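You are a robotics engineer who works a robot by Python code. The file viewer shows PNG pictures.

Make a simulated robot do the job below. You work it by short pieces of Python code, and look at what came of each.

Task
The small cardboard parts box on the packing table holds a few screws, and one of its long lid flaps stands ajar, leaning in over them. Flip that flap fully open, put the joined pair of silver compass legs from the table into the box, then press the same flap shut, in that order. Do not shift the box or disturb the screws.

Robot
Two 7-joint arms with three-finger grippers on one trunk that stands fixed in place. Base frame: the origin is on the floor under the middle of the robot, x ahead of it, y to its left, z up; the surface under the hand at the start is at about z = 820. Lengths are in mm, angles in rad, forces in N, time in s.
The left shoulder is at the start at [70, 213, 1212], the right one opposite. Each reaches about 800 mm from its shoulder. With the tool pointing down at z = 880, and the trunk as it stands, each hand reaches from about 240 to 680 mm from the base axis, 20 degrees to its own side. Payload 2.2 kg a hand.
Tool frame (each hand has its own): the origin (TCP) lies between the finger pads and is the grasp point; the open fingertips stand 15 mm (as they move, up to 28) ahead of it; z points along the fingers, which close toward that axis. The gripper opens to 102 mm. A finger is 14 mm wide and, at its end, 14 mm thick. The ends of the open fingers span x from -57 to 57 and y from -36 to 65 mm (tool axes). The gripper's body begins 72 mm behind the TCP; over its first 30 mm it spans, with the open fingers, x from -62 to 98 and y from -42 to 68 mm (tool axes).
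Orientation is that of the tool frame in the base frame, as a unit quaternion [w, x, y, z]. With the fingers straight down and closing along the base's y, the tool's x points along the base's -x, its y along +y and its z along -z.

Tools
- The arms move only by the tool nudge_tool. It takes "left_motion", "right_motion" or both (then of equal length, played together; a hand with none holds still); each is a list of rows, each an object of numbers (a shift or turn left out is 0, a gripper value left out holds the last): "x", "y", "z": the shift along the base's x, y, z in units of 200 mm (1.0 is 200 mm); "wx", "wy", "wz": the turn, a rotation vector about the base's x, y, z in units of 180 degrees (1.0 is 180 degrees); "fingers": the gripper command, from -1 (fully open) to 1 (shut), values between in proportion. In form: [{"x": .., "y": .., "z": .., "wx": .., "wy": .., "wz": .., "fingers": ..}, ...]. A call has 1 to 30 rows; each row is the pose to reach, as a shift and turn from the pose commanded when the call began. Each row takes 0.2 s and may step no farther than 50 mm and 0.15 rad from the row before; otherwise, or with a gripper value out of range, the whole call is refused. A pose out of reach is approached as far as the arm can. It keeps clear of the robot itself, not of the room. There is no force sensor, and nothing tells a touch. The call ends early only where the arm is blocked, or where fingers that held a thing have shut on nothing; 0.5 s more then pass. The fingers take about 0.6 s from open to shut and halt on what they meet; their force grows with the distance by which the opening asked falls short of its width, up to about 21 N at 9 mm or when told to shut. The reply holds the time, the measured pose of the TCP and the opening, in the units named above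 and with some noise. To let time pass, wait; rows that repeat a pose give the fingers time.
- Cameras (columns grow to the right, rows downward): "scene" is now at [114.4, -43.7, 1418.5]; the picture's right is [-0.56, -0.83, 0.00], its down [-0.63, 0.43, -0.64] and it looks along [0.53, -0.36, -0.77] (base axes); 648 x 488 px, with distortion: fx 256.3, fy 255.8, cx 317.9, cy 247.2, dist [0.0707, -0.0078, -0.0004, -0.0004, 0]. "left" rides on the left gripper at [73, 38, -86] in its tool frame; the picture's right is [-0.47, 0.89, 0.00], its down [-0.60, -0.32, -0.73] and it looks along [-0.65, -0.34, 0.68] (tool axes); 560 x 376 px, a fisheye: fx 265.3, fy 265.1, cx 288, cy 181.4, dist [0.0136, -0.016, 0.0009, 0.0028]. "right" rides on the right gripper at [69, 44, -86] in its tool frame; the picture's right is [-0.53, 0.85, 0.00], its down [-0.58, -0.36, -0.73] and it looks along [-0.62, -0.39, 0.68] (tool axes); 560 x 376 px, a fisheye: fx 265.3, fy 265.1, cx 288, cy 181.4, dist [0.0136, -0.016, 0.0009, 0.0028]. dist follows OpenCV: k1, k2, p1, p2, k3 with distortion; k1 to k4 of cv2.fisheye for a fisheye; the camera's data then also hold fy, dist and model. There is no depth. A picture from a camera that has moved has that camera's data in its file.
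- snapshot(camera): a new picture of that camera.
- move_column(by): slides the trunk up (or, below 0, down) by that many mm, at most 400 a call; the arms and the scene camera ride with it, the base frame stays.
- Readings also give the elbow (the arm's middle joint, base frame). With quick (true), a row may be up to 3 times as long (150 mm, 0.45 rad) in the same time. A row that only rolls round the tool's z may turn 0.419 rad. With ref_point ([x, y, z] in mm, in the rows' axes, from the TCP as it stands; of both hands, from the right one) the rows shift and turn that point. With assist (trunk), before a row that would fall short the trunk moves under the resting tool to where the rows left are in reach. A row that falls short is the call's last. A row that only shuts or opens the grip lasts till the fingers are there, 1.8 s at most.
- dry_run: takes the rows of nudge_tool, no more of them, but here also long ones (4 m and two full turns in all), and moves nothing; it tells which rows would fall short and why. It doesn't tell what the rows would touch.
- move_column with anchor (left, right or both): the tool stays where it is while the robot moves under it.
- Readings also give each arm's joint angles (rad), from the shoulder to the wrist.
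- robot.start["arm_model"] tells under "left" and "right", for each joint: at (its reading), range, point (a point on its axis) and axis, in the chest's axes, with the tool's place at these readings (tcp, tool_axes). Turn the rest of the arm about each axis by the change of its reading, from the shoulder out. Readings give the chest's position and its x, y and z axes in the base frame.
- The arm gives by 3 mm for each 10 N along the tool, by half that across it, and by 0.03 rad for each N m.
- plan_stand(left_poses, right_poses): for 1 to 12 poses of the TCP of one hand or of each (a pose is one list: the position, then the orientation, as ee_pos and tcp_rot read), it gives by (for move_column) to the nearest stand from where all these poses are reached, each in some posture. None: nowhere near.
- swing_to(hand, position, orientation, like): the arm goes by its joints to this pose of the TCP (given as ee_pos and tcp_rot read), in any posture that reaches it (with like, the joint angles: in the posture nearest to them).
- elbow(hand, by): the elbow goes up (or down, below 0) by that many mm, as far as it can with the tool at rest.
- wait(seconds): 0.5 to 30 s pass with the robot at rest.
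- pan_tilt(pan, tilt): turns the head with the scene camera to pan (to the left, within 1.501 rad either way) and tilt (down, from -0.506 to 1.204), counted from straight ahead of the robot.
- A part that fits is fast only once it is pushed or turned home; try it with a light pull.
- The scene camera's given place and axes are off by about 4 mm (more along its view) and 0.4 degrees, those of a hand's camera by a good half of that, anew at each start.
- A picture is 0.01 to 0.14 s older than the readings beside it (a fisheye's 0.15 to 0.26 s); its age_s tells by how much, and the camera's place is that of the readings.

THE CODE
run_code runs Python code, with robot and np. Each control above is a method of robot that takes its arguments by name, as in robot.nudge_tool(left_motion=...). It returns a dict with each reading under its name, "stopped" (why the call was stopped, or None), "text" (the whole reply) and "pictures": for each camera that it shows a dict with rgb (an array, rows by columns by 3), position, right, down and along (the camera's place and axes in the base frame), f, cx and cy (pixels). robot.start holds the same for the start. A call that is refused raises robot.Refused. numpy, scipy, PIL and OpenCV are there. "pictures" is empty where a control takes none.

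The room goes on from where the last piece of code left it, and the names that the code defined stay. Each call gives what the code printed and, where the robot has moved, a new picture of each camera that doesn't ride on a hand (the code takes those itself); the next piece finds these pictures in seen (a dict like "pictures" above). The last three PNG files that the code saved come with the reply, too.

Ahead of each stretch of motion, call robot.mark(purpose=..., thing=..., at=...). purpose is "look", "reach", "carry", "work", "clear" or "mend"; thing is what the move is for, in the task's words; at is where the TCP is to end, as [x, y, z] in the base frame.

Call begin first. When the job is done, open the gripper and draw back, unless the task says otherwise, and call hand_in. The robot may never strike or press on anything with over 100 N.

Request:
begin()

```text
The code runs in /workdir/runs/start0.
clock: 0.0
left_ee_pos: [476.9, -14.4, 1140.2]
left_tcp_rot: [0.0, 0.0, 1.0, 0.0]
left_width: 99.9
left_joint angles: [1.761, 0.15, -1.358, 1.361, -1.431, 1.843, -1.89]
left_elbow: [364.6, 232.8, 1275.7]
right_ee_pos: [433.5, -372.5, 1174.5]
right_tcp_rot: [0.0, 0.001, 1.0, 0.0]
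right_width: 99.6
right_joint angles: [1.906, 1.162, -1.422, 1.658, -1.384, 2.011, -2.594]
right_elbow: [204.4, -479.9, 1264.5]
trunk travel left (down, up): [-750.0, 190.0]
chest position: [0.6, -0.8, 1213.6]
chest axes: [[1.0, -0.0002, 0.0], [0.0002, 1.0, 0.0], [0.0, 0.0, 1.0]]
head pan, tilt: [-0.597, 0.873]
at 0 s; pictures: scene
```

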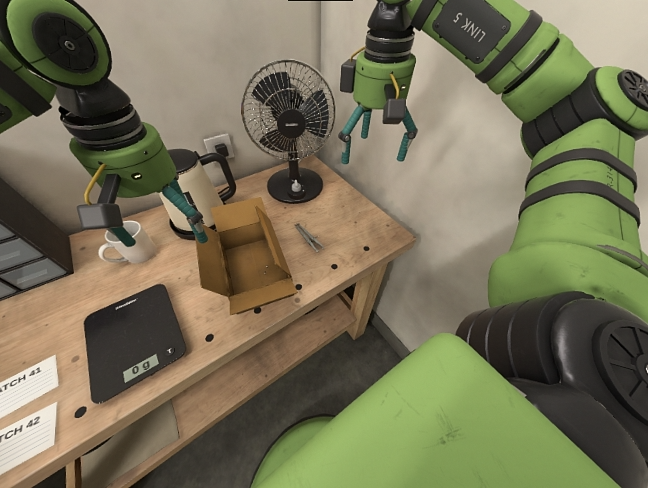

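```python
from PIL import Image
import cv2
print(robot.start.keys())
print(robot.start['arm_model'])
P={}
for c in ['scene','left','right']:
    r=robot.snapshot(camera=c)
    p=r['pictures'][c]; P[c]=p
    print({k:v for k,v in p.items() if k!='rgb'})
def save(p,name,box=None,s=2):
    im=Image.fromarray(p['rgb'] if isinstance(p,dict) else p)
    if box: im=im.crop(box)
    im=im.resize((int(im.width*s),int(im.height*s)),Image.BICUBIC); im.save(name)
save(P['scene'],'s.png',(170,170,350,330),6)
save(P['left'],'l.png');save(P['right'],'r.png')
```

```text
dict_keys(['stopped', 'text', 'clock', 'left_ee_pos', 'left_tcp_rot', 'left_width', 'left_joint angles', 'left_elbow', 'right_ee_pos', 'right_tcp_rot', 'right_width', 'right_joint angles', 'right_elbow', 'trunk travel left (down, up)', 'chest position', 'chest axes', 'head pan, tilt', 'pictures', 'arm_model'])
{'left': {'at': [1.76121, 0.14992, -1.35717, 1.36136, -1.431, 1.84359, -1.89072], 'range': [[-1.15192, 2.96706], [-0.40143, 2.56563], [-2.56563, 2.56563], [0.03491, 2.51327], [-2.86234, 2.86234], [-2.00713, 2.00713], [-3.00197, 3.00197]], 'point': [[70.0, 146.2, 0.0], [70.0, 213.3, 0.0], [157.8, 226.8, 16.9], [365.8, 230.6, 63.2], [419.4, 159.1, 91.1], [476.8, -13.9, 142.1], [476.8, -14.0, 87.1]], 'axis': [[0.0, -1.0, 0.0], [-0.1893, 0.0, 0.9819], [-0.9709, -0.1494, -0.1872], [0.2161, -0.2095, -0.9536], [-0.3029, 0.9141, -0.2695], [0.9492, 0.3145, -0.0001], [0.0001, 0.0001, 1.0]], 'slides': [False, False, False, False, False, False, False], 'tcp': [476.8, -14.0, -71.4], 'tool_axes': [[-1.0, 0.0, 0.0001], [0.0, 1.0, -0.0001], [-0.0001, -0.0001, -1.0]]}, 'right': {'at': [1.90625, 1.16326, -1.42244, 1.65894, -1.3837, 2.00992, -2.59338], 'range': [[-1.15192, 2.96706], [-0.40143, 2.56563], [-2.56563, 2.56563], [0.03491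, 2.51327], [-2.86234, 2.86234], [-2.00713, 2.00713], [-3.00197, 3.00197]], 'point': [[70.0, -146.2, 0.0], [70.0, -213.3, 0.0], [103.9, -296.4, 11.8], [206.1, -478.9, 51.9], [287.7, -462.2, 94.7], [434.0, -373.0, 175.2], [434.0, -373.0, 120.2]], 'axis': [[0.0, -1.0, 0.0], [0.3291, 0.0, -0.9443], [0.3743, -0.9181, 0.1305], [-0.4537, -0.0586, 0.8892], [0.7727, 0.4712, 0.4253], [-0.5206, 0.8538, -0.0001], [0.0001, -0.0001, -1.0]], 'slides': [False, False, False, False, False, False, False], 'tcp': [434.0, -373.0, -38.3], 'tool_axes': [[-1.0, 0.0007, -0.0001], [0.0007, 1.0, -0.0001], [0.0001, -0.0001, -1.0]]}}
{'position': array([ 114.4,  -43.7, 1418.5]), 'right': array([-0.5621, -0.8271,  0.    ]), 'down': array([-0.6332,  0.4303, -0.6434]), 'along': array([ 0.5321, -0.3617, -0.7655]), 'f': 256.3, 'cx': 317.9, 'cy': 247.2, 'fy': 255.8, 'dist': array([ 0.0707, -0.0078, -0.0004, -0.0004,  0.    ]), 'model': 'radial', 'age_s': 0.019}
{'position': array([ 403.7,   24.8, 1225.4]), 'right': array([ 4.647e-01,  8.854e-01, -1.000e-04]), 'down': array([ 0.6046, -0.3172,  0.7307]), 'along': array([ 0.6469, -0.3397, -0.6828]), 'f': 265.3, 'cx': 288.0, 'cy': 181.4, 'fy': 265.1, 'dist': array([ 0.0136, -0.016 ,  0.0009,  0.0028]), 'model': 'fisheye', 'age_s': 0.239}
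{'position': array([ 364.4, -327.9, 1259.3]), 'right': array([ 0.5341,  0.8454, -0.003 ]), 'down': array([ 0.5778, -0.3624,  0.7313]), 'along': array([ 0.6171, -0.3923, -0.6821]), 'f': 265.3, 'cx': 288.0, 'cy': 181.4, 'fy': 265.1, 'dist': array([ 0.0136, -0.016 ,  0.0009,  0.0028]), 'model': 'fisheye', 'age_s': 0.17}
at 0 s; pictures: s.png, l.png, r.png
```

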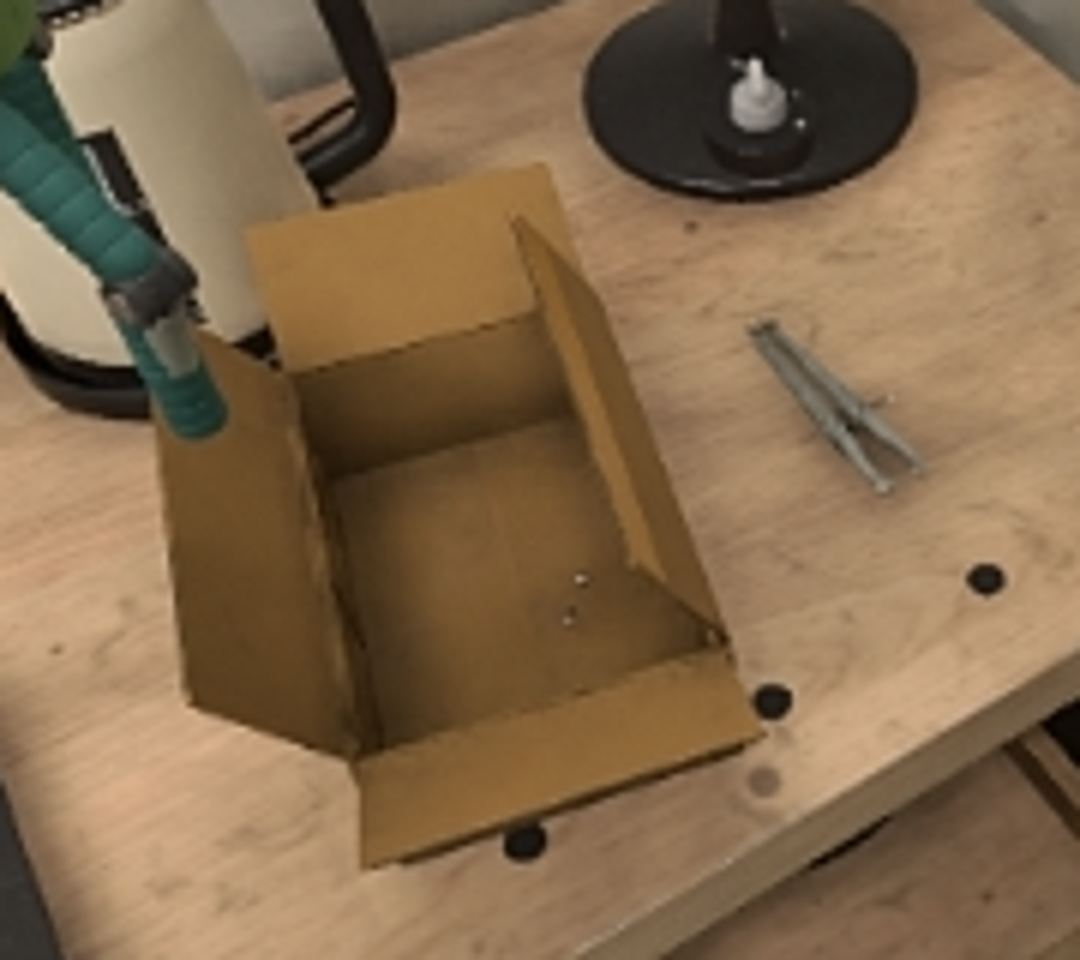

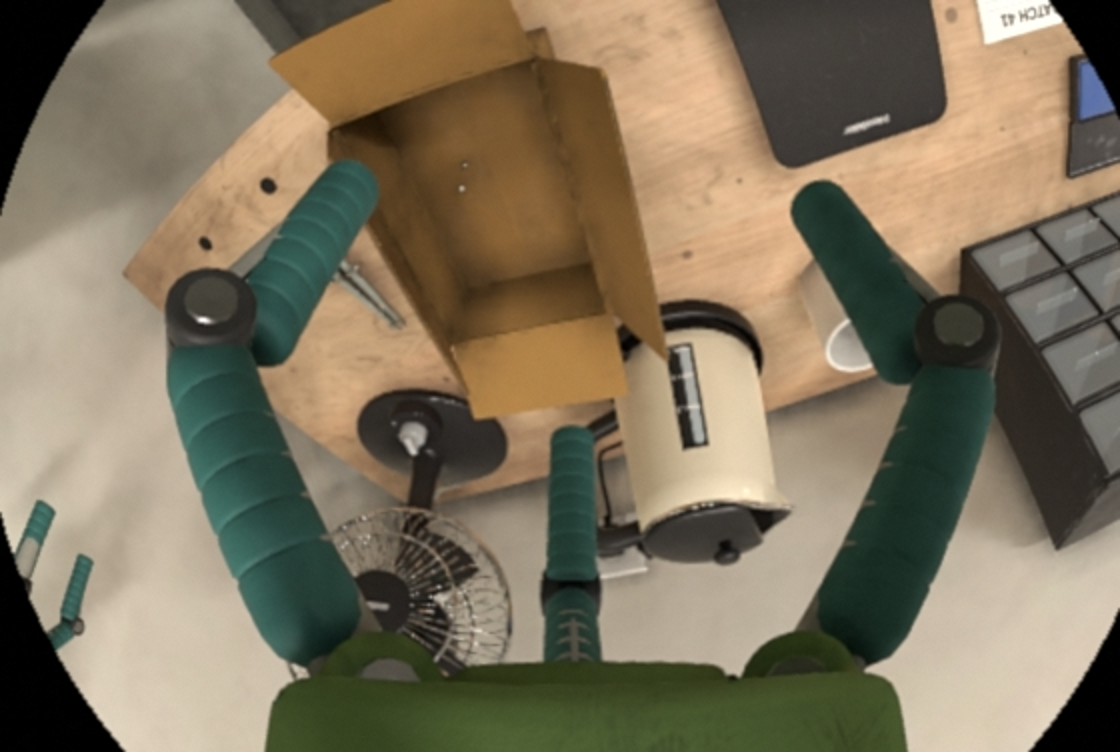

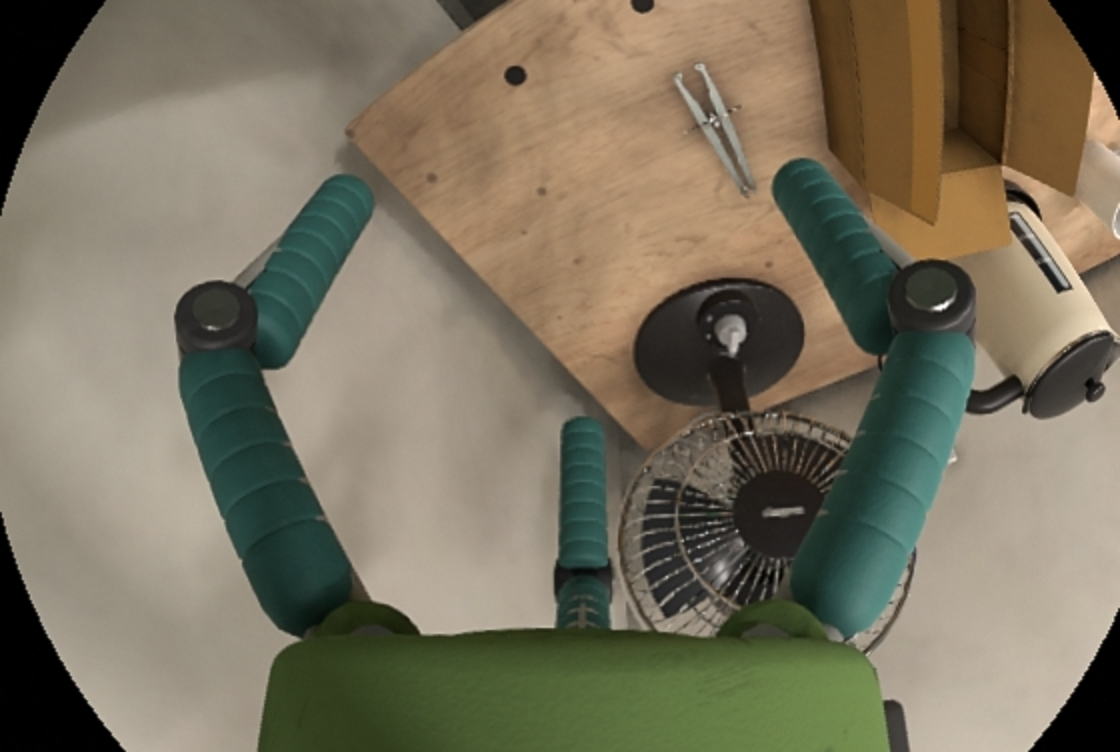

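```python
from scipy.spatial.transform import Rotation as Rot
from PIL import ImageDraw
def K(p): return np.array([[p['f'],0,p['cx']],[0,p['fy'],p['cy']],[0,0,1.]])
def Rm(p): return np.array([p['right'],p['down'],p['along']]).T
def ray(p,uv):
    a=np.array(uv,float).reshape(1,1,2)
    if p['model']=='fisheye': n=cv2.fisheye.undistortPoints(a,K(p),np.array(p['dist']))
    else: n=cv2.undistortPoints(a,K(p),np.array(p['dist']))
    d=Rm(p)@np.array([*n.ravel(),1]); return np.array(p['position'],float),d/np.linalg.norm(d)
def proj(p,X):
    X=np.array(X,float).reshape(-1,3); c=(X-p['position'])@Rm(p)
    if p['model']=='fisheye':
        r=np.hypot(c[:,0],c[:,1]); th=np.arctan2(r,c[:,2]); k=p['dist']
        td=th*(1+k[0]*th**2+k[1]*th**4+k[2]*th**6+k[3]*th**8)
        return np.c_[p['cx']+p['f']*td*c[:,0]/r,p['cy']+p['fy']*td*c[:,1]/r]
    return cv2.projectPoints(c,np.zeros(3),np.zeros(3),K(p),np.array(p['dist']))[0].reshape(-1,2)
def onz(p,uv,z):
    o,d=ray(p,uv); return o+d*(z-o[2])/d[2]
def tri(*obs):
    A=np.zeros((3,3));b=np.zeros(3);rs=[ray(p,uv) for p,uv in obs]
    for o,d in rs:
        M=np.eye(3)-np.outer(d,d);A+=M;b+=M@o
    X=np.linalg.solve(A,b)
    return X.round(1),[round(float(np.linalg.norm(np.cross(X-o,d))),1) for o,d in rs]
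def snap(c,n=4):
    ps=[robot.snapshot(camera=c)['pictures'][c] for i in range(n)]
    p=dict(ps[-1]); p['rgb']=np.mean([q['rgb'].astype(float) for q in ps],0).round().astype(np.uint8)
    for k in ['position','right','down','along']: p[k]=np.mean([q[k] for q in ps],0)
    return p
def zoom(p,name,box,s,pts=None,lines=None,gain=1):
    a=np.clip(p['rgb'].astype(float)*gain,0,255).astype(np.uint8)
    im=Image.fromarray(a).crop(box); im=im.resize((im.width*s,im.height*s),Image.BICUBIC)
    d=ImageDraw.Draw(im)
    T=lambda u,v:((u+.5-box[0])*s,(v+.5-box[1])*s)
    step=10 if s>=5 else 20 if s>=3 else 50
    for u in range(-(-box[0]//step)*step,box[2],step):
        x=T(u,0)[0]; d.line([x,0,x,8],fill='cyan'); d.text((x+2,8),str(u),fill='cyan')
    for v in range(-(-box[1]//step)*step,box[3],step):
        y=T(0,v)[1]; d.line([0,y,8,y],fill='cyan'); d.text((10,y-4),str(v),fill='cyan')
    if pts is not None:
        for u,v in proj(p,pts):
            x,y=T(u,v); d.ellipse([x-3,y-3,x+3,y+3],outline='red')
    if lines is not None:
        for a,b in lines:
            uv=proj(p,np.linspace(a,b,12)); d.line([T(*q) for q in uv],fill='blue')
    im.save(name)
for c in P: P[c]=snap(c)
P0=dict(P)
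zoom(P['scene'],'s.png',(185,185,335,325),7)
zoom(P['left'],'l.png',(120,0,360,220),5)
zoom(P['right'],'r.png',(320,0,560,150),5)
```

```text
at 0 s; pictures: s.png, l.png, r.png
```

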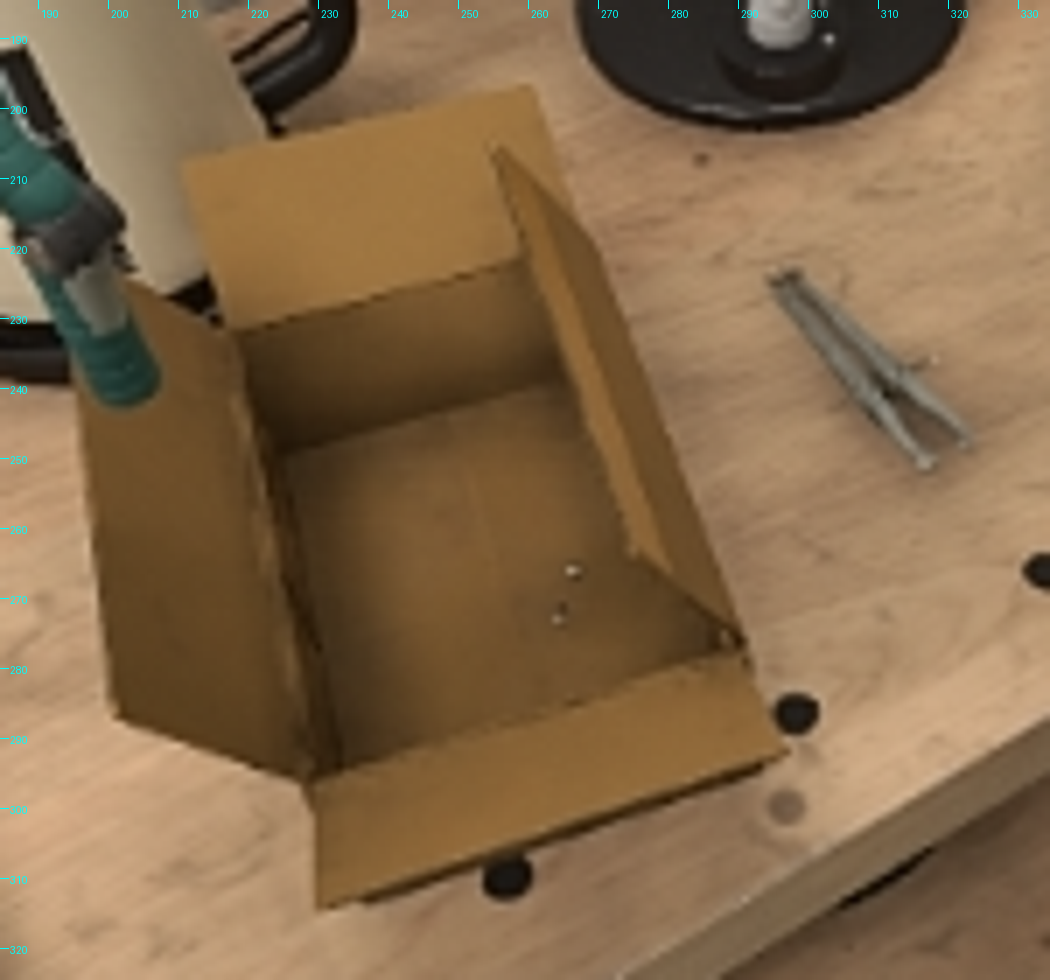

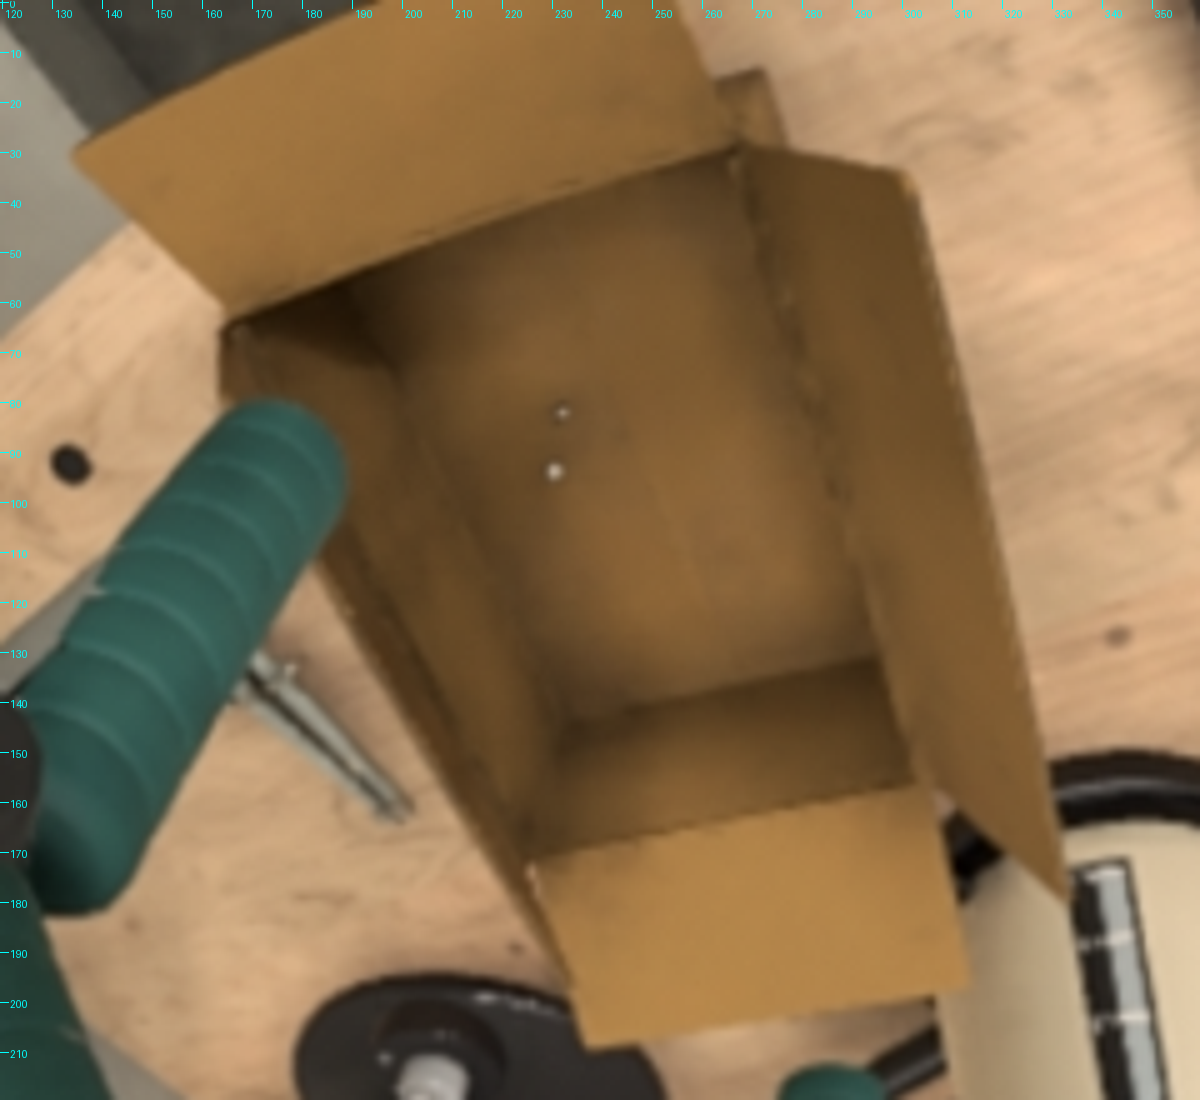

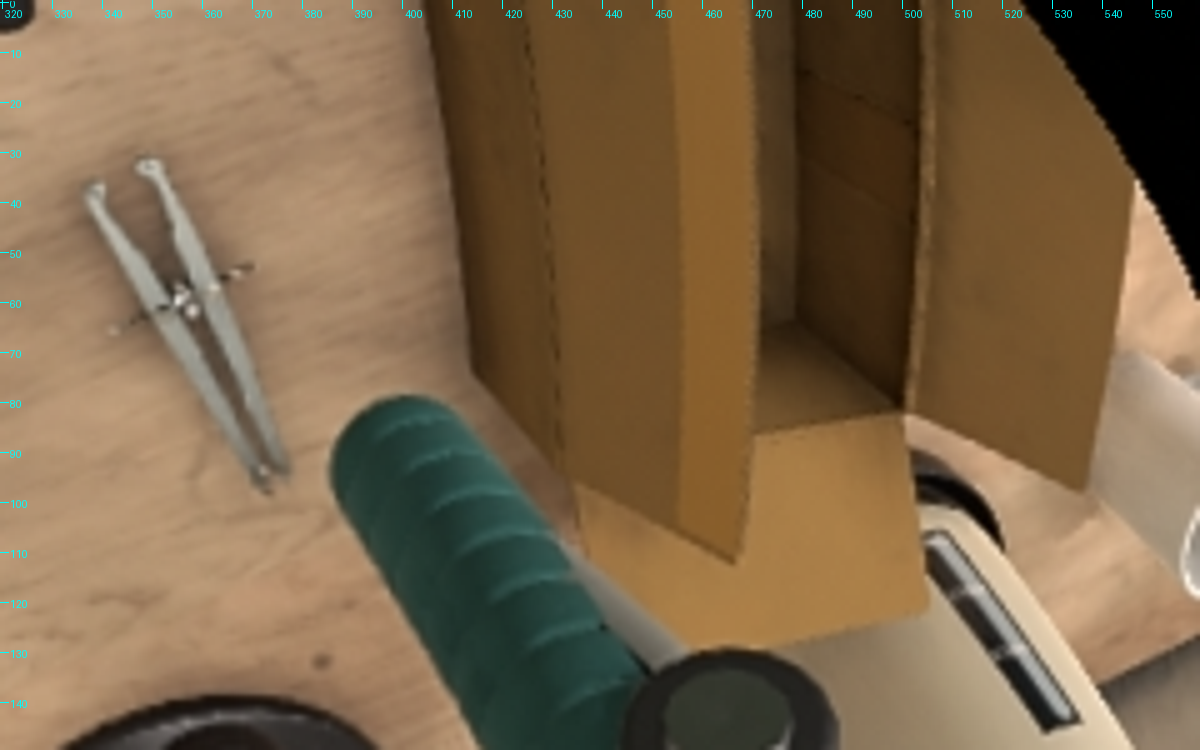

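```python
S,L,R=P['scene'],P['left'],P['right']
pts={
'farflapL':[(S,(210.5,207.6)),(L,(313.5,197.1)),(R,(505.1,121.5))],
'farflapR':[(S,(260.2,196.6)),(L,(237.1,209.5))],
'rimFL':[(S,(217.6,232.1)),(L,(303.5,155.9)),(R,(500.5,81.9))],
'rimNL':[(S,(228.1,296.6)),(L,(267.5,28.5))],
'rimNR':[(S,(290.9,276.2)),(L,(164.5,64.5))],
'rimFR':[(S,(269.5,219.2)),(L,(225.5,172.5)),(R,(433.1,95.5))],
'ajarF':[(S,(255.2,205.2)),(R,(467.1,112.1))],
'leftN':[(S,(200.9,286.6)),(L,(301.5,33.9))],
'leftF':[(L,(333.1,180.5)),(R,(536.9,97.9))],
'nearR':[(S,(297.4,292.1)),(L,(133.9,30.1))],
'screw1':[(S,(266.4,266.1)),(L,(230.3,93.5))],
'screw2':[(S,(264.4,272.9)),(L,(232.1,81.9))],
'compTip':[(S,(296.6,223.8)),(L,(199.3,162)),(R,(374.5,95.5))],
'compA':[(S,(317,250.8)),(R,(349.3,32.5))],
'compB':[(S,(322.3,247.5)),(R,(338.5,37.5))],
'compC':[(S,(311,240.5)),(R,(356.5,59.5))],
'knot':[(S,(284.8,207.2)),(R,(383.8,131.7)),(L,(222.7,189.2))],
}
X={}
for k,v in pts.items():
    X[k],e=tri(*v); print(k,X[k],e)
print(onz(S,(274.8,263.8),X['ajarF'][2]), onz(R,(413.9,73.5),820), onz(S,(229.9,314.5),X['nearR'][2]))
```

```text
farflapL [ 731.3 -101.3  937.8] [4.3, 3.1, 2.1]
farflapR [ 707.2 -241.7  932.3] [1.5, 1.5]
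rimFL [666.3 -87.3 905.9] [3.5, 2.9, 0.7]
rimNL [464.4 -36.8 903. ] [3.1, 3.1]
rimNR [ 432.3 -180.1  901.1] [3.6, 3.6]
rimFR [ 639.2 -226.4  902.1] [5.0, 3.3, 2.1]
ajarF [ 634.2 -198.9  974.6] [0.7, 0.7]
leftN [ 4.730e+02 -4.000e-01  9.668e+02] [4.3, 4.3]
leftF [677.2 -45.7 966.1] [0.5, 0.5]
nearR [ 369.3 -162.4  934. ] [3.2, 3.2]
screw1 [ 544.4 -160.   830.4] [3.2, 3.2]
screw2 [ 528.  -145.4  829. ] [3.0, 3.0]
compTip [ 642.3 -315.6  828.2] [5.4, 4.0, 1.6]
compA [ 504.3 -305.4  843.6] [0.1, 0.1]
compB [ 503.5 -324.2  846.3] [0.5, 0.5]
compC [ 554.4 -316.   836.4] [1.4, 1.4]
knot [ 739.9 -327.8  822.1] [4.8, 2.2, 2.9]
[ 436.33660925 -150.98839879  974.6       ] [ 637.61943011 -225.70782779  820.        ] [404.30332055 -27.86540124 934.        ]
at 0 s; pictures: none, as the robot has not moved
```

```python
def blob(p,uv,r=7):
    g=p['rgb'].astype(float).mean(2); u,v=int(round(uv[0])),int(round(uv[1]))
    v0=max(v-r,0);u0=max(u-r,0)
    w=g[v0:v+r+1,u0:u+r+1]; bg=np.percentile(w,75); m=np.clip((bg-w)/(bg-w.min())-0.35,0,0.4)
    yy,xx=np.mgrid[:w.shape[0],:w.shape[1]]
    return (round(u0+(m*xx).sum()/m.sum(),2),round(v0+(m*yy).sum()/m.sum(),2))
for p,l in [(S,[(366,248),(334,266),(298,287),(257,310),(209,338),(80,412)]),(R,[(257,37.5),(321,2)]),(L,[(102.5,121.5),(133.5,92.5)])]:
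    for uv in l:
        b=blob(p,uv,8); print(b,onz(p,b,820).round(1))
zoom(S,'s.png',(320,0,440,180),6)
zoom(S,'l.png',(50,80,230,270),5)
zoom(R,'r.png',(325,20,395,110),11)
```

```text
(np.float64(366.02), np.float64(248.21)) [ 445. -445.  820.]
(np.float64(333.83), np.float64(266.09)) [ 446.  -324.4  820. ]
(np.float64(296.28), np.float64(287.48)) [ 445.8 -198.7  820. ]
(np.float64(257.07), np.float64(308.47)) [449.3 -85.8 820. ]
(np.float64(209.11), np.float64(337.47)) [445.6  35.8 820. ]
(np.float64(80.02), np.float64(411.9)) [445.6 275.5 820. ]
(np.float64(257.17), np.float64(37.34)) [ 441.9 -438.2  820. ]
(np.float64(320.9), np.float64(2.33)) [ 444.6 -319.8  820. ]
(np.float64(102.3), np.float64(121.41)) [ 440.8 -438.1  820. ]
(np.float64(133.65), np.float64(92.49)) [ 441.  -317.9  820. ]
at 0 s; pictures: s.png, l.png, r.png
```

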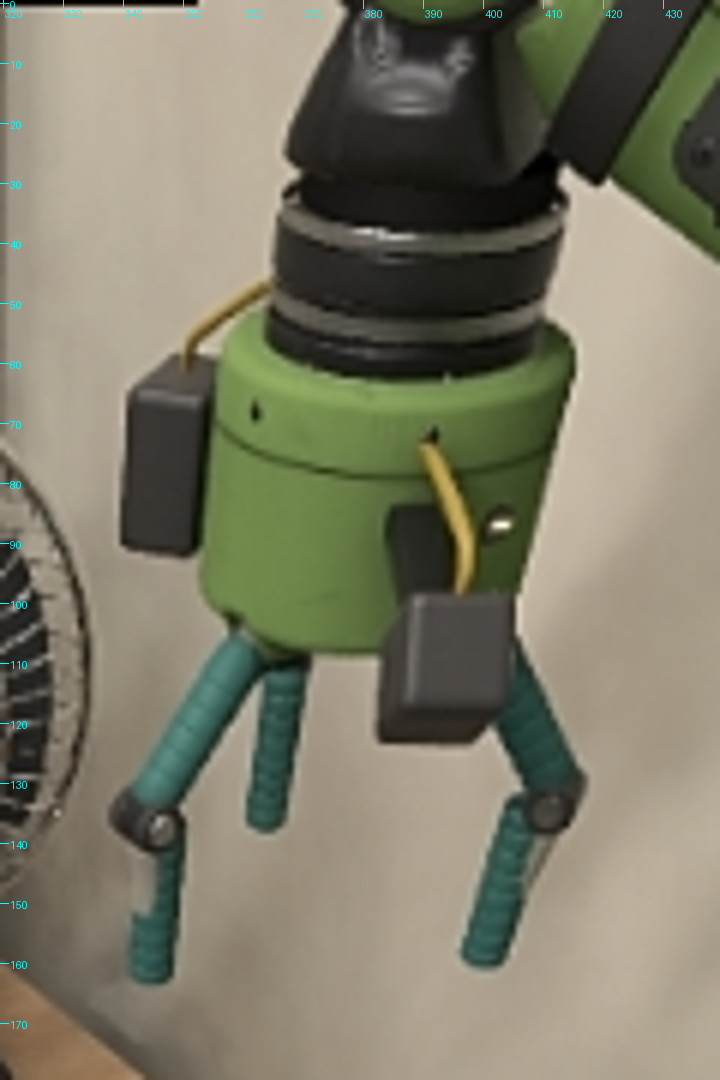

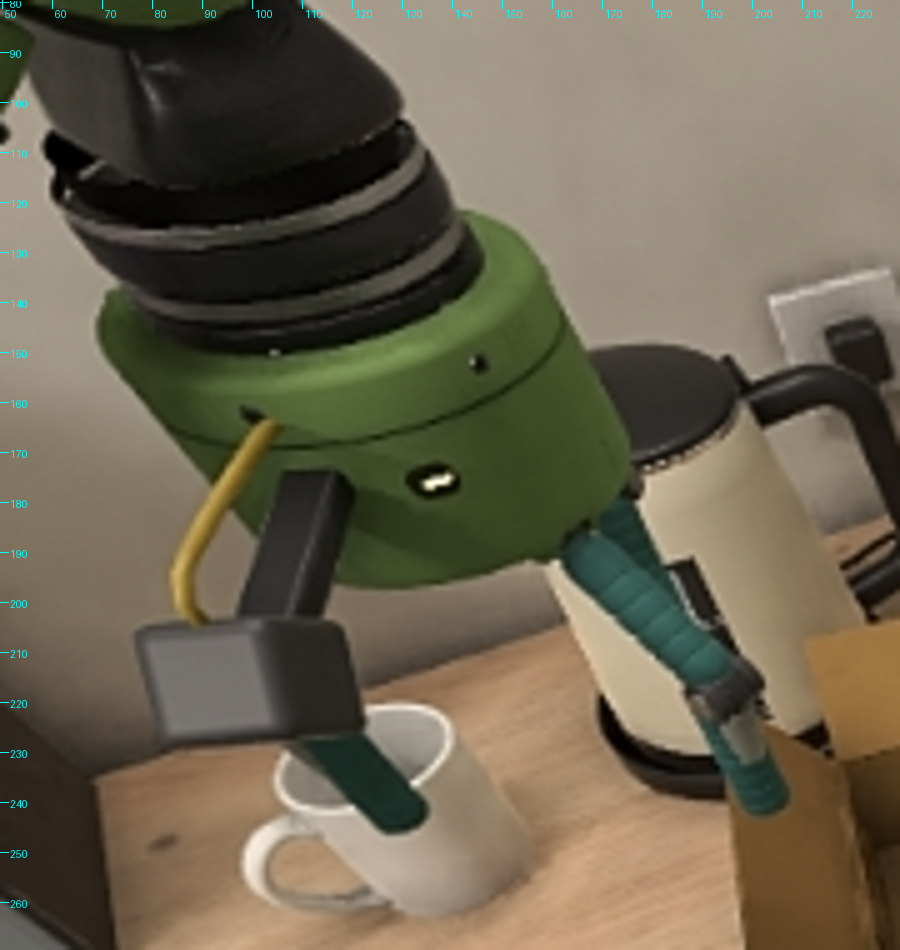

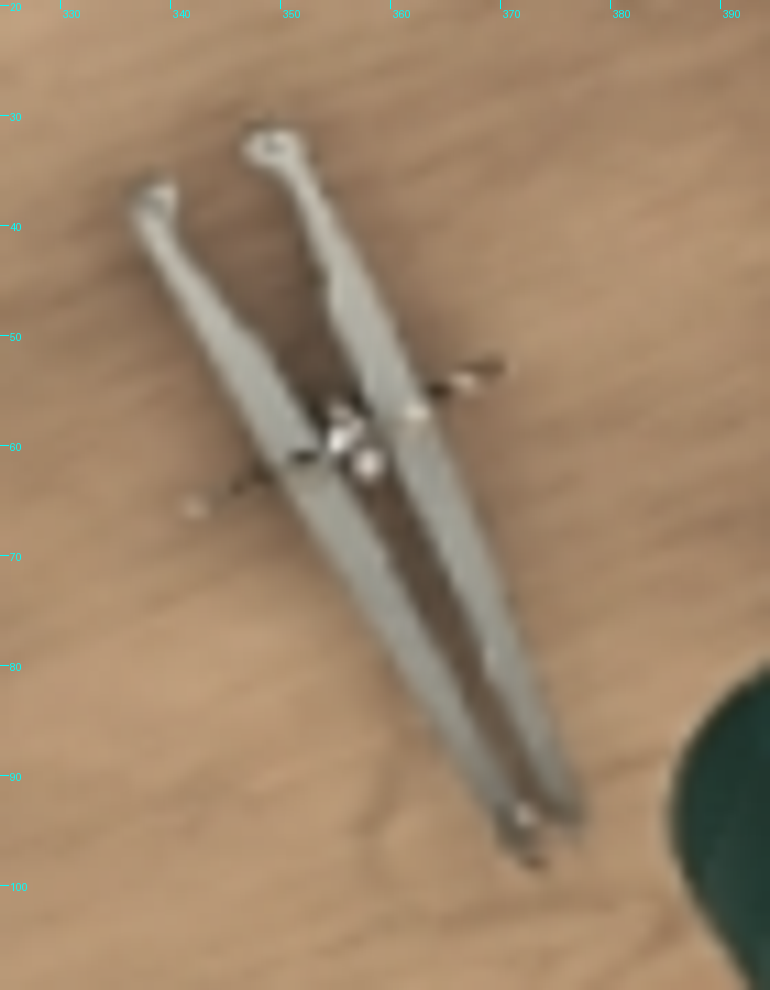

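```python
from scipy.optimize import least_squares
S['cam']='scene';L['cam']='left';R['cam']='right'
pts['h1']=[(S,(366.02,248.21)),(R,(257.17,37.34)),(L,(102.3,121.41))]
pts['h2']=[(S,(333.83,266.09)),(R,(320.9,1.5)),(L,(133.65,92.49))]
pts['corner']=[(S,(415.5,238.5)),(R,(172.5,65.5)),(L,(60.5,136))]
flat={'h1','h2','knot'}
def corr(p,x):
    q=dict(p); Rr=Rm(p); q['position']=p['position']+Rr@x[:3]
    R2=Rr@Rot.from_rotvec(x[3:]).as_matrix(); q['right'],q['down'],q['along']=R2.T; return q
cams=['scene','left','right']
def BA(pts,flat,skip=()):
    names=[k for k in pts if k not in skip]
    x0=np.r_[np.zeros(18),820,np.concatenate([tri(*pts[k])[0] for k in names])]
    def f(x):
        r=[]
        for i,c in enumerate(cams):
            s=1 if c=='scene' else .55
            r+=list(x[6*i:6*i+3]/(np.array([2.5,2.5,4])*s))+list(x[6*i+3:6*i+6]/(np.radians(.28)*s))
        r.append((x[18]-820)/3)
        for j,k in enumerate(names):
            Xp=x[19+3*j:22+3*j]
            for p,uv in pts[k]:
                i=cams.index(p['cam']); r+=list((proj(corr(p,x[6*i:6*i+6]),Xp)[0]-uv)/(0.35 if k in flat or 'screw' in k else 0.7))
            if k in flat: r.append((Xp[2]-x[18])/.3)
        return np.array(r)
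    o=least_squares(f,x0,loss='soft_l1',x_scale='jac')
    off={c:o.x[6*i:6*i+6] for i,c in enumerate(cams)}
    print('cost',o.cost,'table',o.x[18]); 
    for c in cams: print(c,off[c][:3].round(1),np.degrees(off[c][3:]).round(2))
    return off,{k:o.x[19+3*j:22+3*j] for j,k in enumerate(names)}
np.set_printoptions(suppress=True,precision=3)
off,X=BA(pts,flat)
for k in X: print(k,X[k].round(1))
C=lambda p:corr(p,off[p['cam']])
print(onz(C(S),(274.8,263.8),X['ajarF'][2]))
# fan, kettle
print('fan hub',tri((C(S),(291,123)),(C(R),(391,256))), 'fan base',onz(C(S),(295,185),830))
print('kettle knob',tri((C(L),(363,276)),(C(R),(546,195))))
```

```text
cost 9.452016017617352 table 819.7978070392953
scene [-1.7  0.8 -2.9] [-0.28 -0.13 -0.03]
left [-0.4  0.2  2.4] [-0.01  0.01 -0.02]
right [-0.1  0.  -1.1] [-0.03  0.02  0.02]
farflapL [731.5 -99.  936.9]
farflapR [ 697.8 -233.6  939.5]
rimFL [666.3 -85.2 905.2]
rimNL [464.5 -34.8 902.4]
rimNR [ 432.  -177.1  901. ]
rimFR [ 640.2 -223.6  901.1]
ajarF [ 639.9 -195.4  969.2]
leftN [473.2   2.2 965.1]
leftF [675.7 -46.1 967.9]
nearR [ 369.7 -160.2  932.9]
screw1 [ 542.4 -156.3  833.1]
screw2 [ 526.5 -142.1  831.3]
compTip [ 643.3 -313.7  825.6]
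compA [ 508.  -304.2  833.1]
compB [ 507.  -323.7  835.6]
compC [ 560.6 -314.7  824.6]
knot [ 740.7 -326.1  819.8]
h1 [ 442.  -438.2  819.8]
h2 [ 443.  -318.5  819.8]
corner [ 389.2 -594.7  817.4]
[ 438.051 -147.164  969.201]
fan hub (array([ 752.9, -384.1, 1086. ]), [1.8, 1.8]) fan base [ 819.065 -414.484  830.   ]
kettle knob (array([ 839. ,  -58.3, 1052.8]), [0.4, 0.4])
at 0 s; pictures: none, as the robot has not moved
```

```python
T0=np.array(robot.start['right_ee_pos'])
def circ(c,r,n=24):
    a=np.linspace(0,2*np.pi,n+1); q=c+np.c_[r*np.cos(a),r*np.sin(a),0*a]; return list(zip(q[:-1],q[1:]))
def blk(c,ang,r0,r1,w,z0,z1):
    e=np.array([np.cos(ang),np.sin(ang),0]);t=np.array([-e[1],e[0],0]);ls=[]
    cs=[c+e*r+t*s for r,s in [(r0,-w),(r1,-w),(r1,w),(r0,w)]]
    for i in range(4):
        for z in (z0,z1): ls.append((cs[i]+[0,0,z],cs[(i+1)%4]+[0,0,z]))
        ls.append((cs[i]+[0,0,z0],cs[i]+[0,0,z1]))
    return ls
ls=circ(T0+[0,0,72],42)+circ(T0+[0,0,135],42)+blk(T0,np.radians(30),42,60,12,80,125)
tips=[T0+[57*np.cos(a),57*np.sin(a),-15] for a in np.radians([90,210,330])]
zoom(C(S),'s.png',(320,0,440,180),6,lines=ls,pts=tips)
zoom(C(L),'l.png',(190,30,300,150),9,gain=1.7)
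zoom(C(R),'r.png',(0,0,560,376),2,pts=tips)
```

```text
at 0 s; pictures: s.png, l.png, r.png
```

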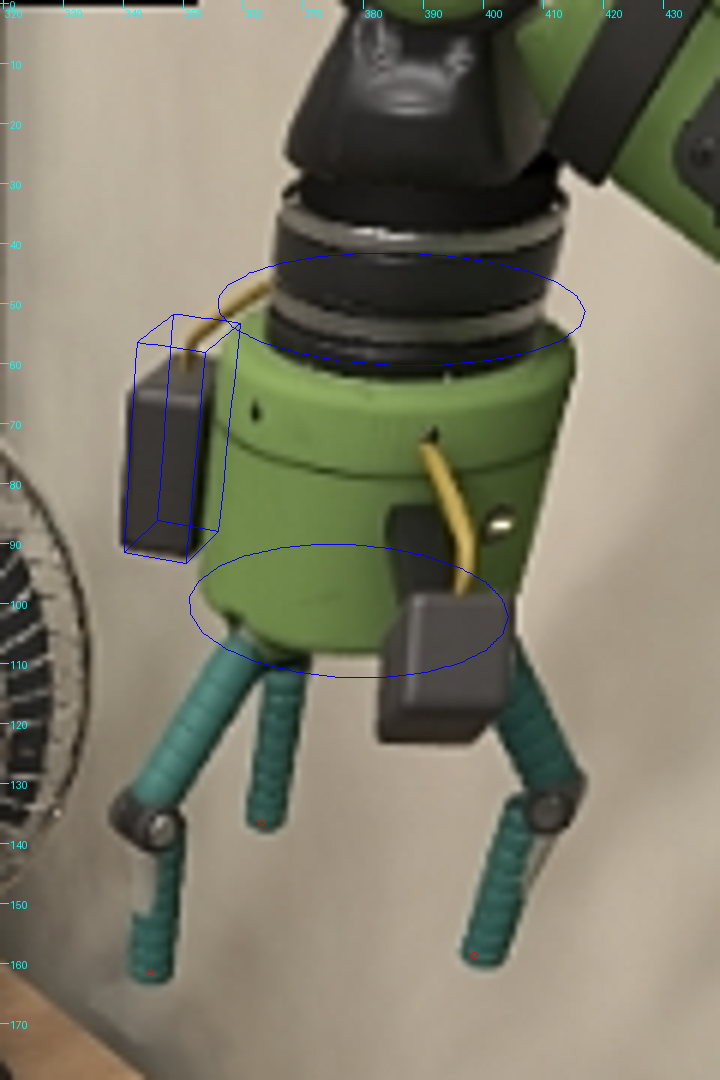

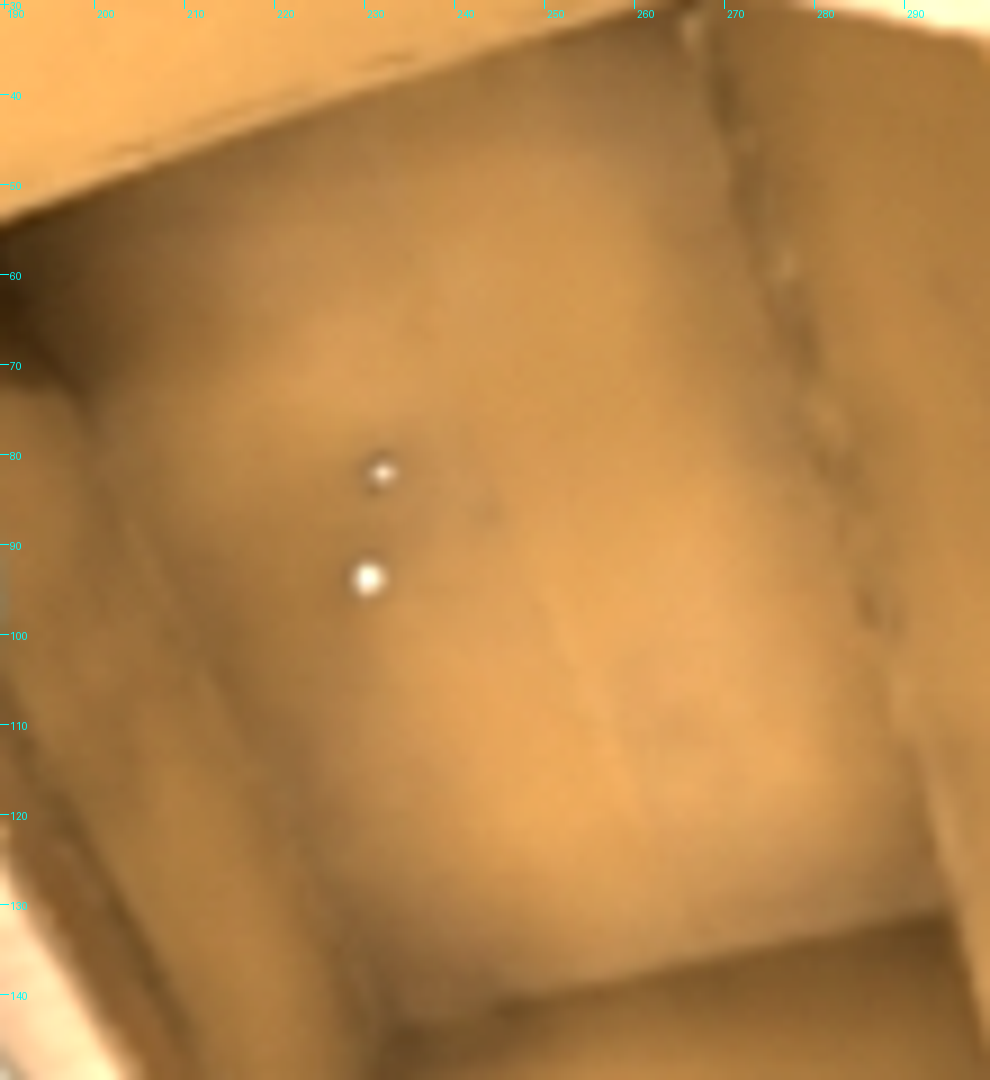

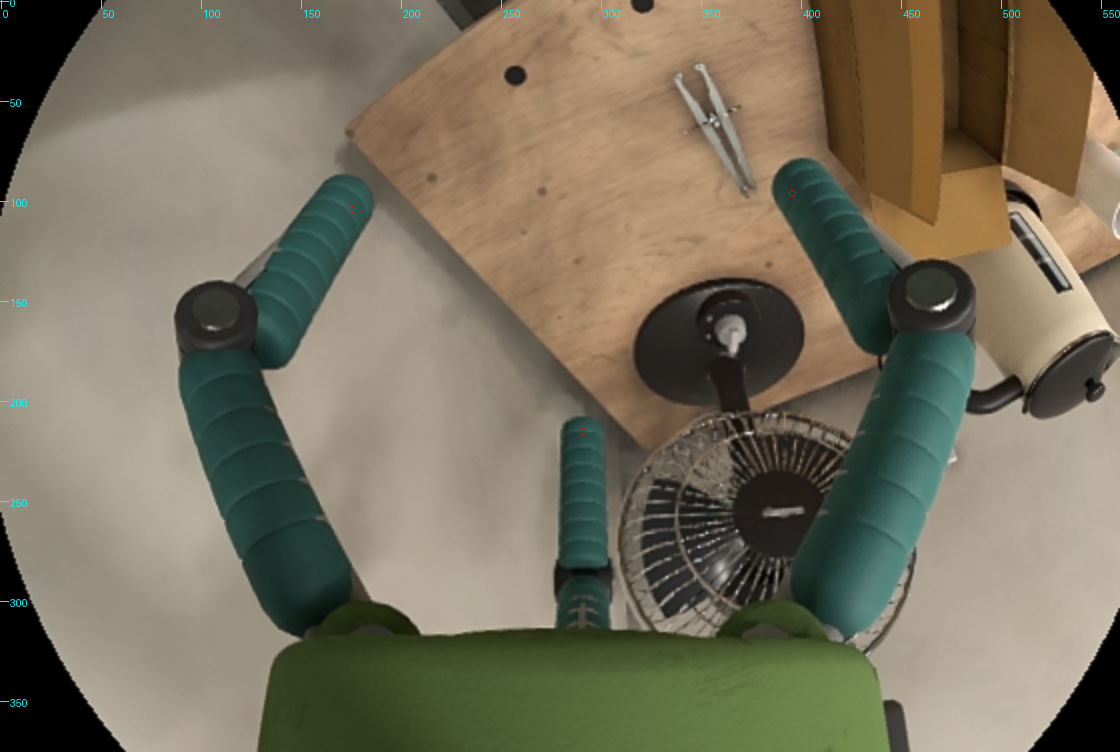

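```python
from scipy.interpolate import PchipInterpolator, CubicSpline
ang=np.radians(-13.3); U=np.array([np.cos(ang),np.sin(ang),0]); N=np.array([U[1],-U[0],0]); Z=np.array([0,0,1.])
H=np.array([536,-200.3,901.])
def B(u,n,z): return np.array([H[0],H[1],0])+U*u+N*n+Z*z
def toB(X): d=np.array(X)-H; return np.array([d@U,d@N,X[2]]).round(1)
def q2R(q): return Rot.from_quat([q[1],q[2],q[3],q[0]])
R0=q2R([0,0,1,0])
def yaw(d): return Rot.from_euler('z',d,degrees=True)*R0
cmd={'right':[np.array([433.8,-372.8,1174.5]),R0],'left':[np.array([476.9,-14.2,1140.5]),R0]}
def mkrows(hand,poses,fing=None):
    p0,r0=cmd[hand]; rows=[]
    for i,(p,r) in enumerate(poses):
        d=(np.array(p)-p0)/200; w=(r*r0.inv()).as_rotvec()/np.pi
        row=dict(zip(['x','y','z','wx','wy','wz'],map(float,[*d,*w])))
        f=fing[i] if isinstance(fing,(list,np.ndarray)) else fing
        if f is not None: row['fingers']=float(f)
        rows.append(row)
    return rows
def path(hand,wps,r1=None,n=10,rspan=(0,1)):
    p0,r0=cmd[hand]; W=np.array([p0]+[np.array(w,float) for w in wps])
    s=np.r_[0,np.cumsum(np.maximum(np.linalg.norm(np.diff(W,axis=0),axis=1),1e-3))]; s/=s[-1]
    f=PchipInterpolator(s,W); t=np.arange(1,n+1)/n; e=0.45*t+0.55*(3*t**2-2*t**3)
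    w=((r1 if r1 is not None else r0)*r0.inv()).as_rotvec()
    return [(f(x),Rot.from_rotvec(w*np.clip((x-rspan[0])/(rspan[1]-rspan[0]),0,1))*r0) for x in e]
def go(right=None,left=None,fing=None,dry=False):
    global last
    kw={}
    if right: kw['right_motion']=mkrows('right',right,fing)
    if left: kw['left_motion']=mkrows('left',left)
    if dry: r=robot.dry_run(**kw); print(r['text']); return r
    r=robot.nudge_tool(**kw); last=r
    for h,ps in (('right',right),('left',left)):
        if not ps: continue
        if r['stopped']: cmd[h]=[np.array(r[h+'_ee_pos']),q2R(r[h+'_tcp_rot'])]
        else: cmd[h]=[np.array(ps[-1][0]),ps[-1][1]]
        print(h,'aim',np.round(ps[-1][0],1),'is',r[h+'_ee_pos'],'rot err',np.degrees((q2R(r[h+'_tcp_rot'])*ps[-1][1].inv()).as_rotvec()).round(1),'w',r[h+'_width'],r[h+'_joint angles'],r[h+'_elbow'])
    print('stopped',r['stopped'],'clock',r['clock'],r['chest position'])
    if r['stopped']: print(r['text'])
    return r
def look(n=4):
    global S,L,R
    S,L,R=[dict(snap(c,n),cam=c) for c in cams]
    return S,L,R
S0,L0,R0p=S,L,R
p1=path('right',[[505,-235,1085],B(0,-50,1020)],yaw(-133.3),n=21)
go(p1+[(B(0,-50,981),yaw(-133.3)),(B(0,30,975),yaw(-133.3)),(np.array([575,-320,1000]),yaw(-179)),(np.array([575,-320,850]),yaw(-179))],dry=True)
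```

```text
every row is in reach
at 0 s; pictures: scene
```

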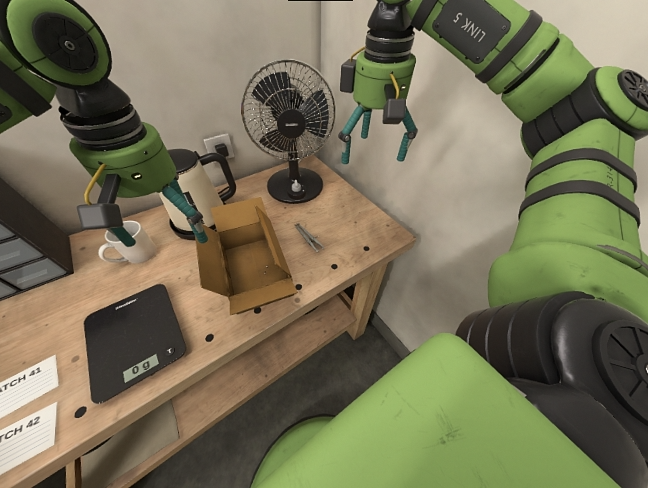

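```python
robot.mark(purpose='reach',thing='ajar long lid flap',at=B(0,-50,981).tolist())
go(p1,fing=list(np.clip(np.linspace(-1,1.6,21),-1,1)))
look(); S1,L1,R1=S,L,R
def flap(a,r=74,hl=104):
    a=np.radians(a); t=-N*np.cos(a)*r+Z*np.sin(a)*r; A,Bb=H-U*hl,H+U*hl
    return [(A,Bb),(A,A+t),(Bb,Bb+t),(A+t,Bb+t)]
T=np.array(last['right_ee_pos'])
zoom(C(R),'r.png',(0,0,560,376),2,lines=flap(67),pts=[T-Z*27])
zoom(C(L),'l.png',(100,0,380,260),4,lines=flap(67),pts=[T-Z*27])
zoom(C(S),'s.png',(170,150,350,330),5,lines=flap(67),pts=[T-Z*27])
```

```text
right aim [ 547.5 -151.6 1020. ] is [547.5, -152.1, 1020.5] rot err [-0.1 -0.  -0. ] w 0.0 [1.663, 0.534, -1.649, 1.388, -1.487, 1.555, 0.037] [340.0, -343.0, 1235.4]
stopped None clock 4.9 [0.6, -0.8, 1213.2]
at 5 s; pictures: scene, r.png, l.png, s.png
```

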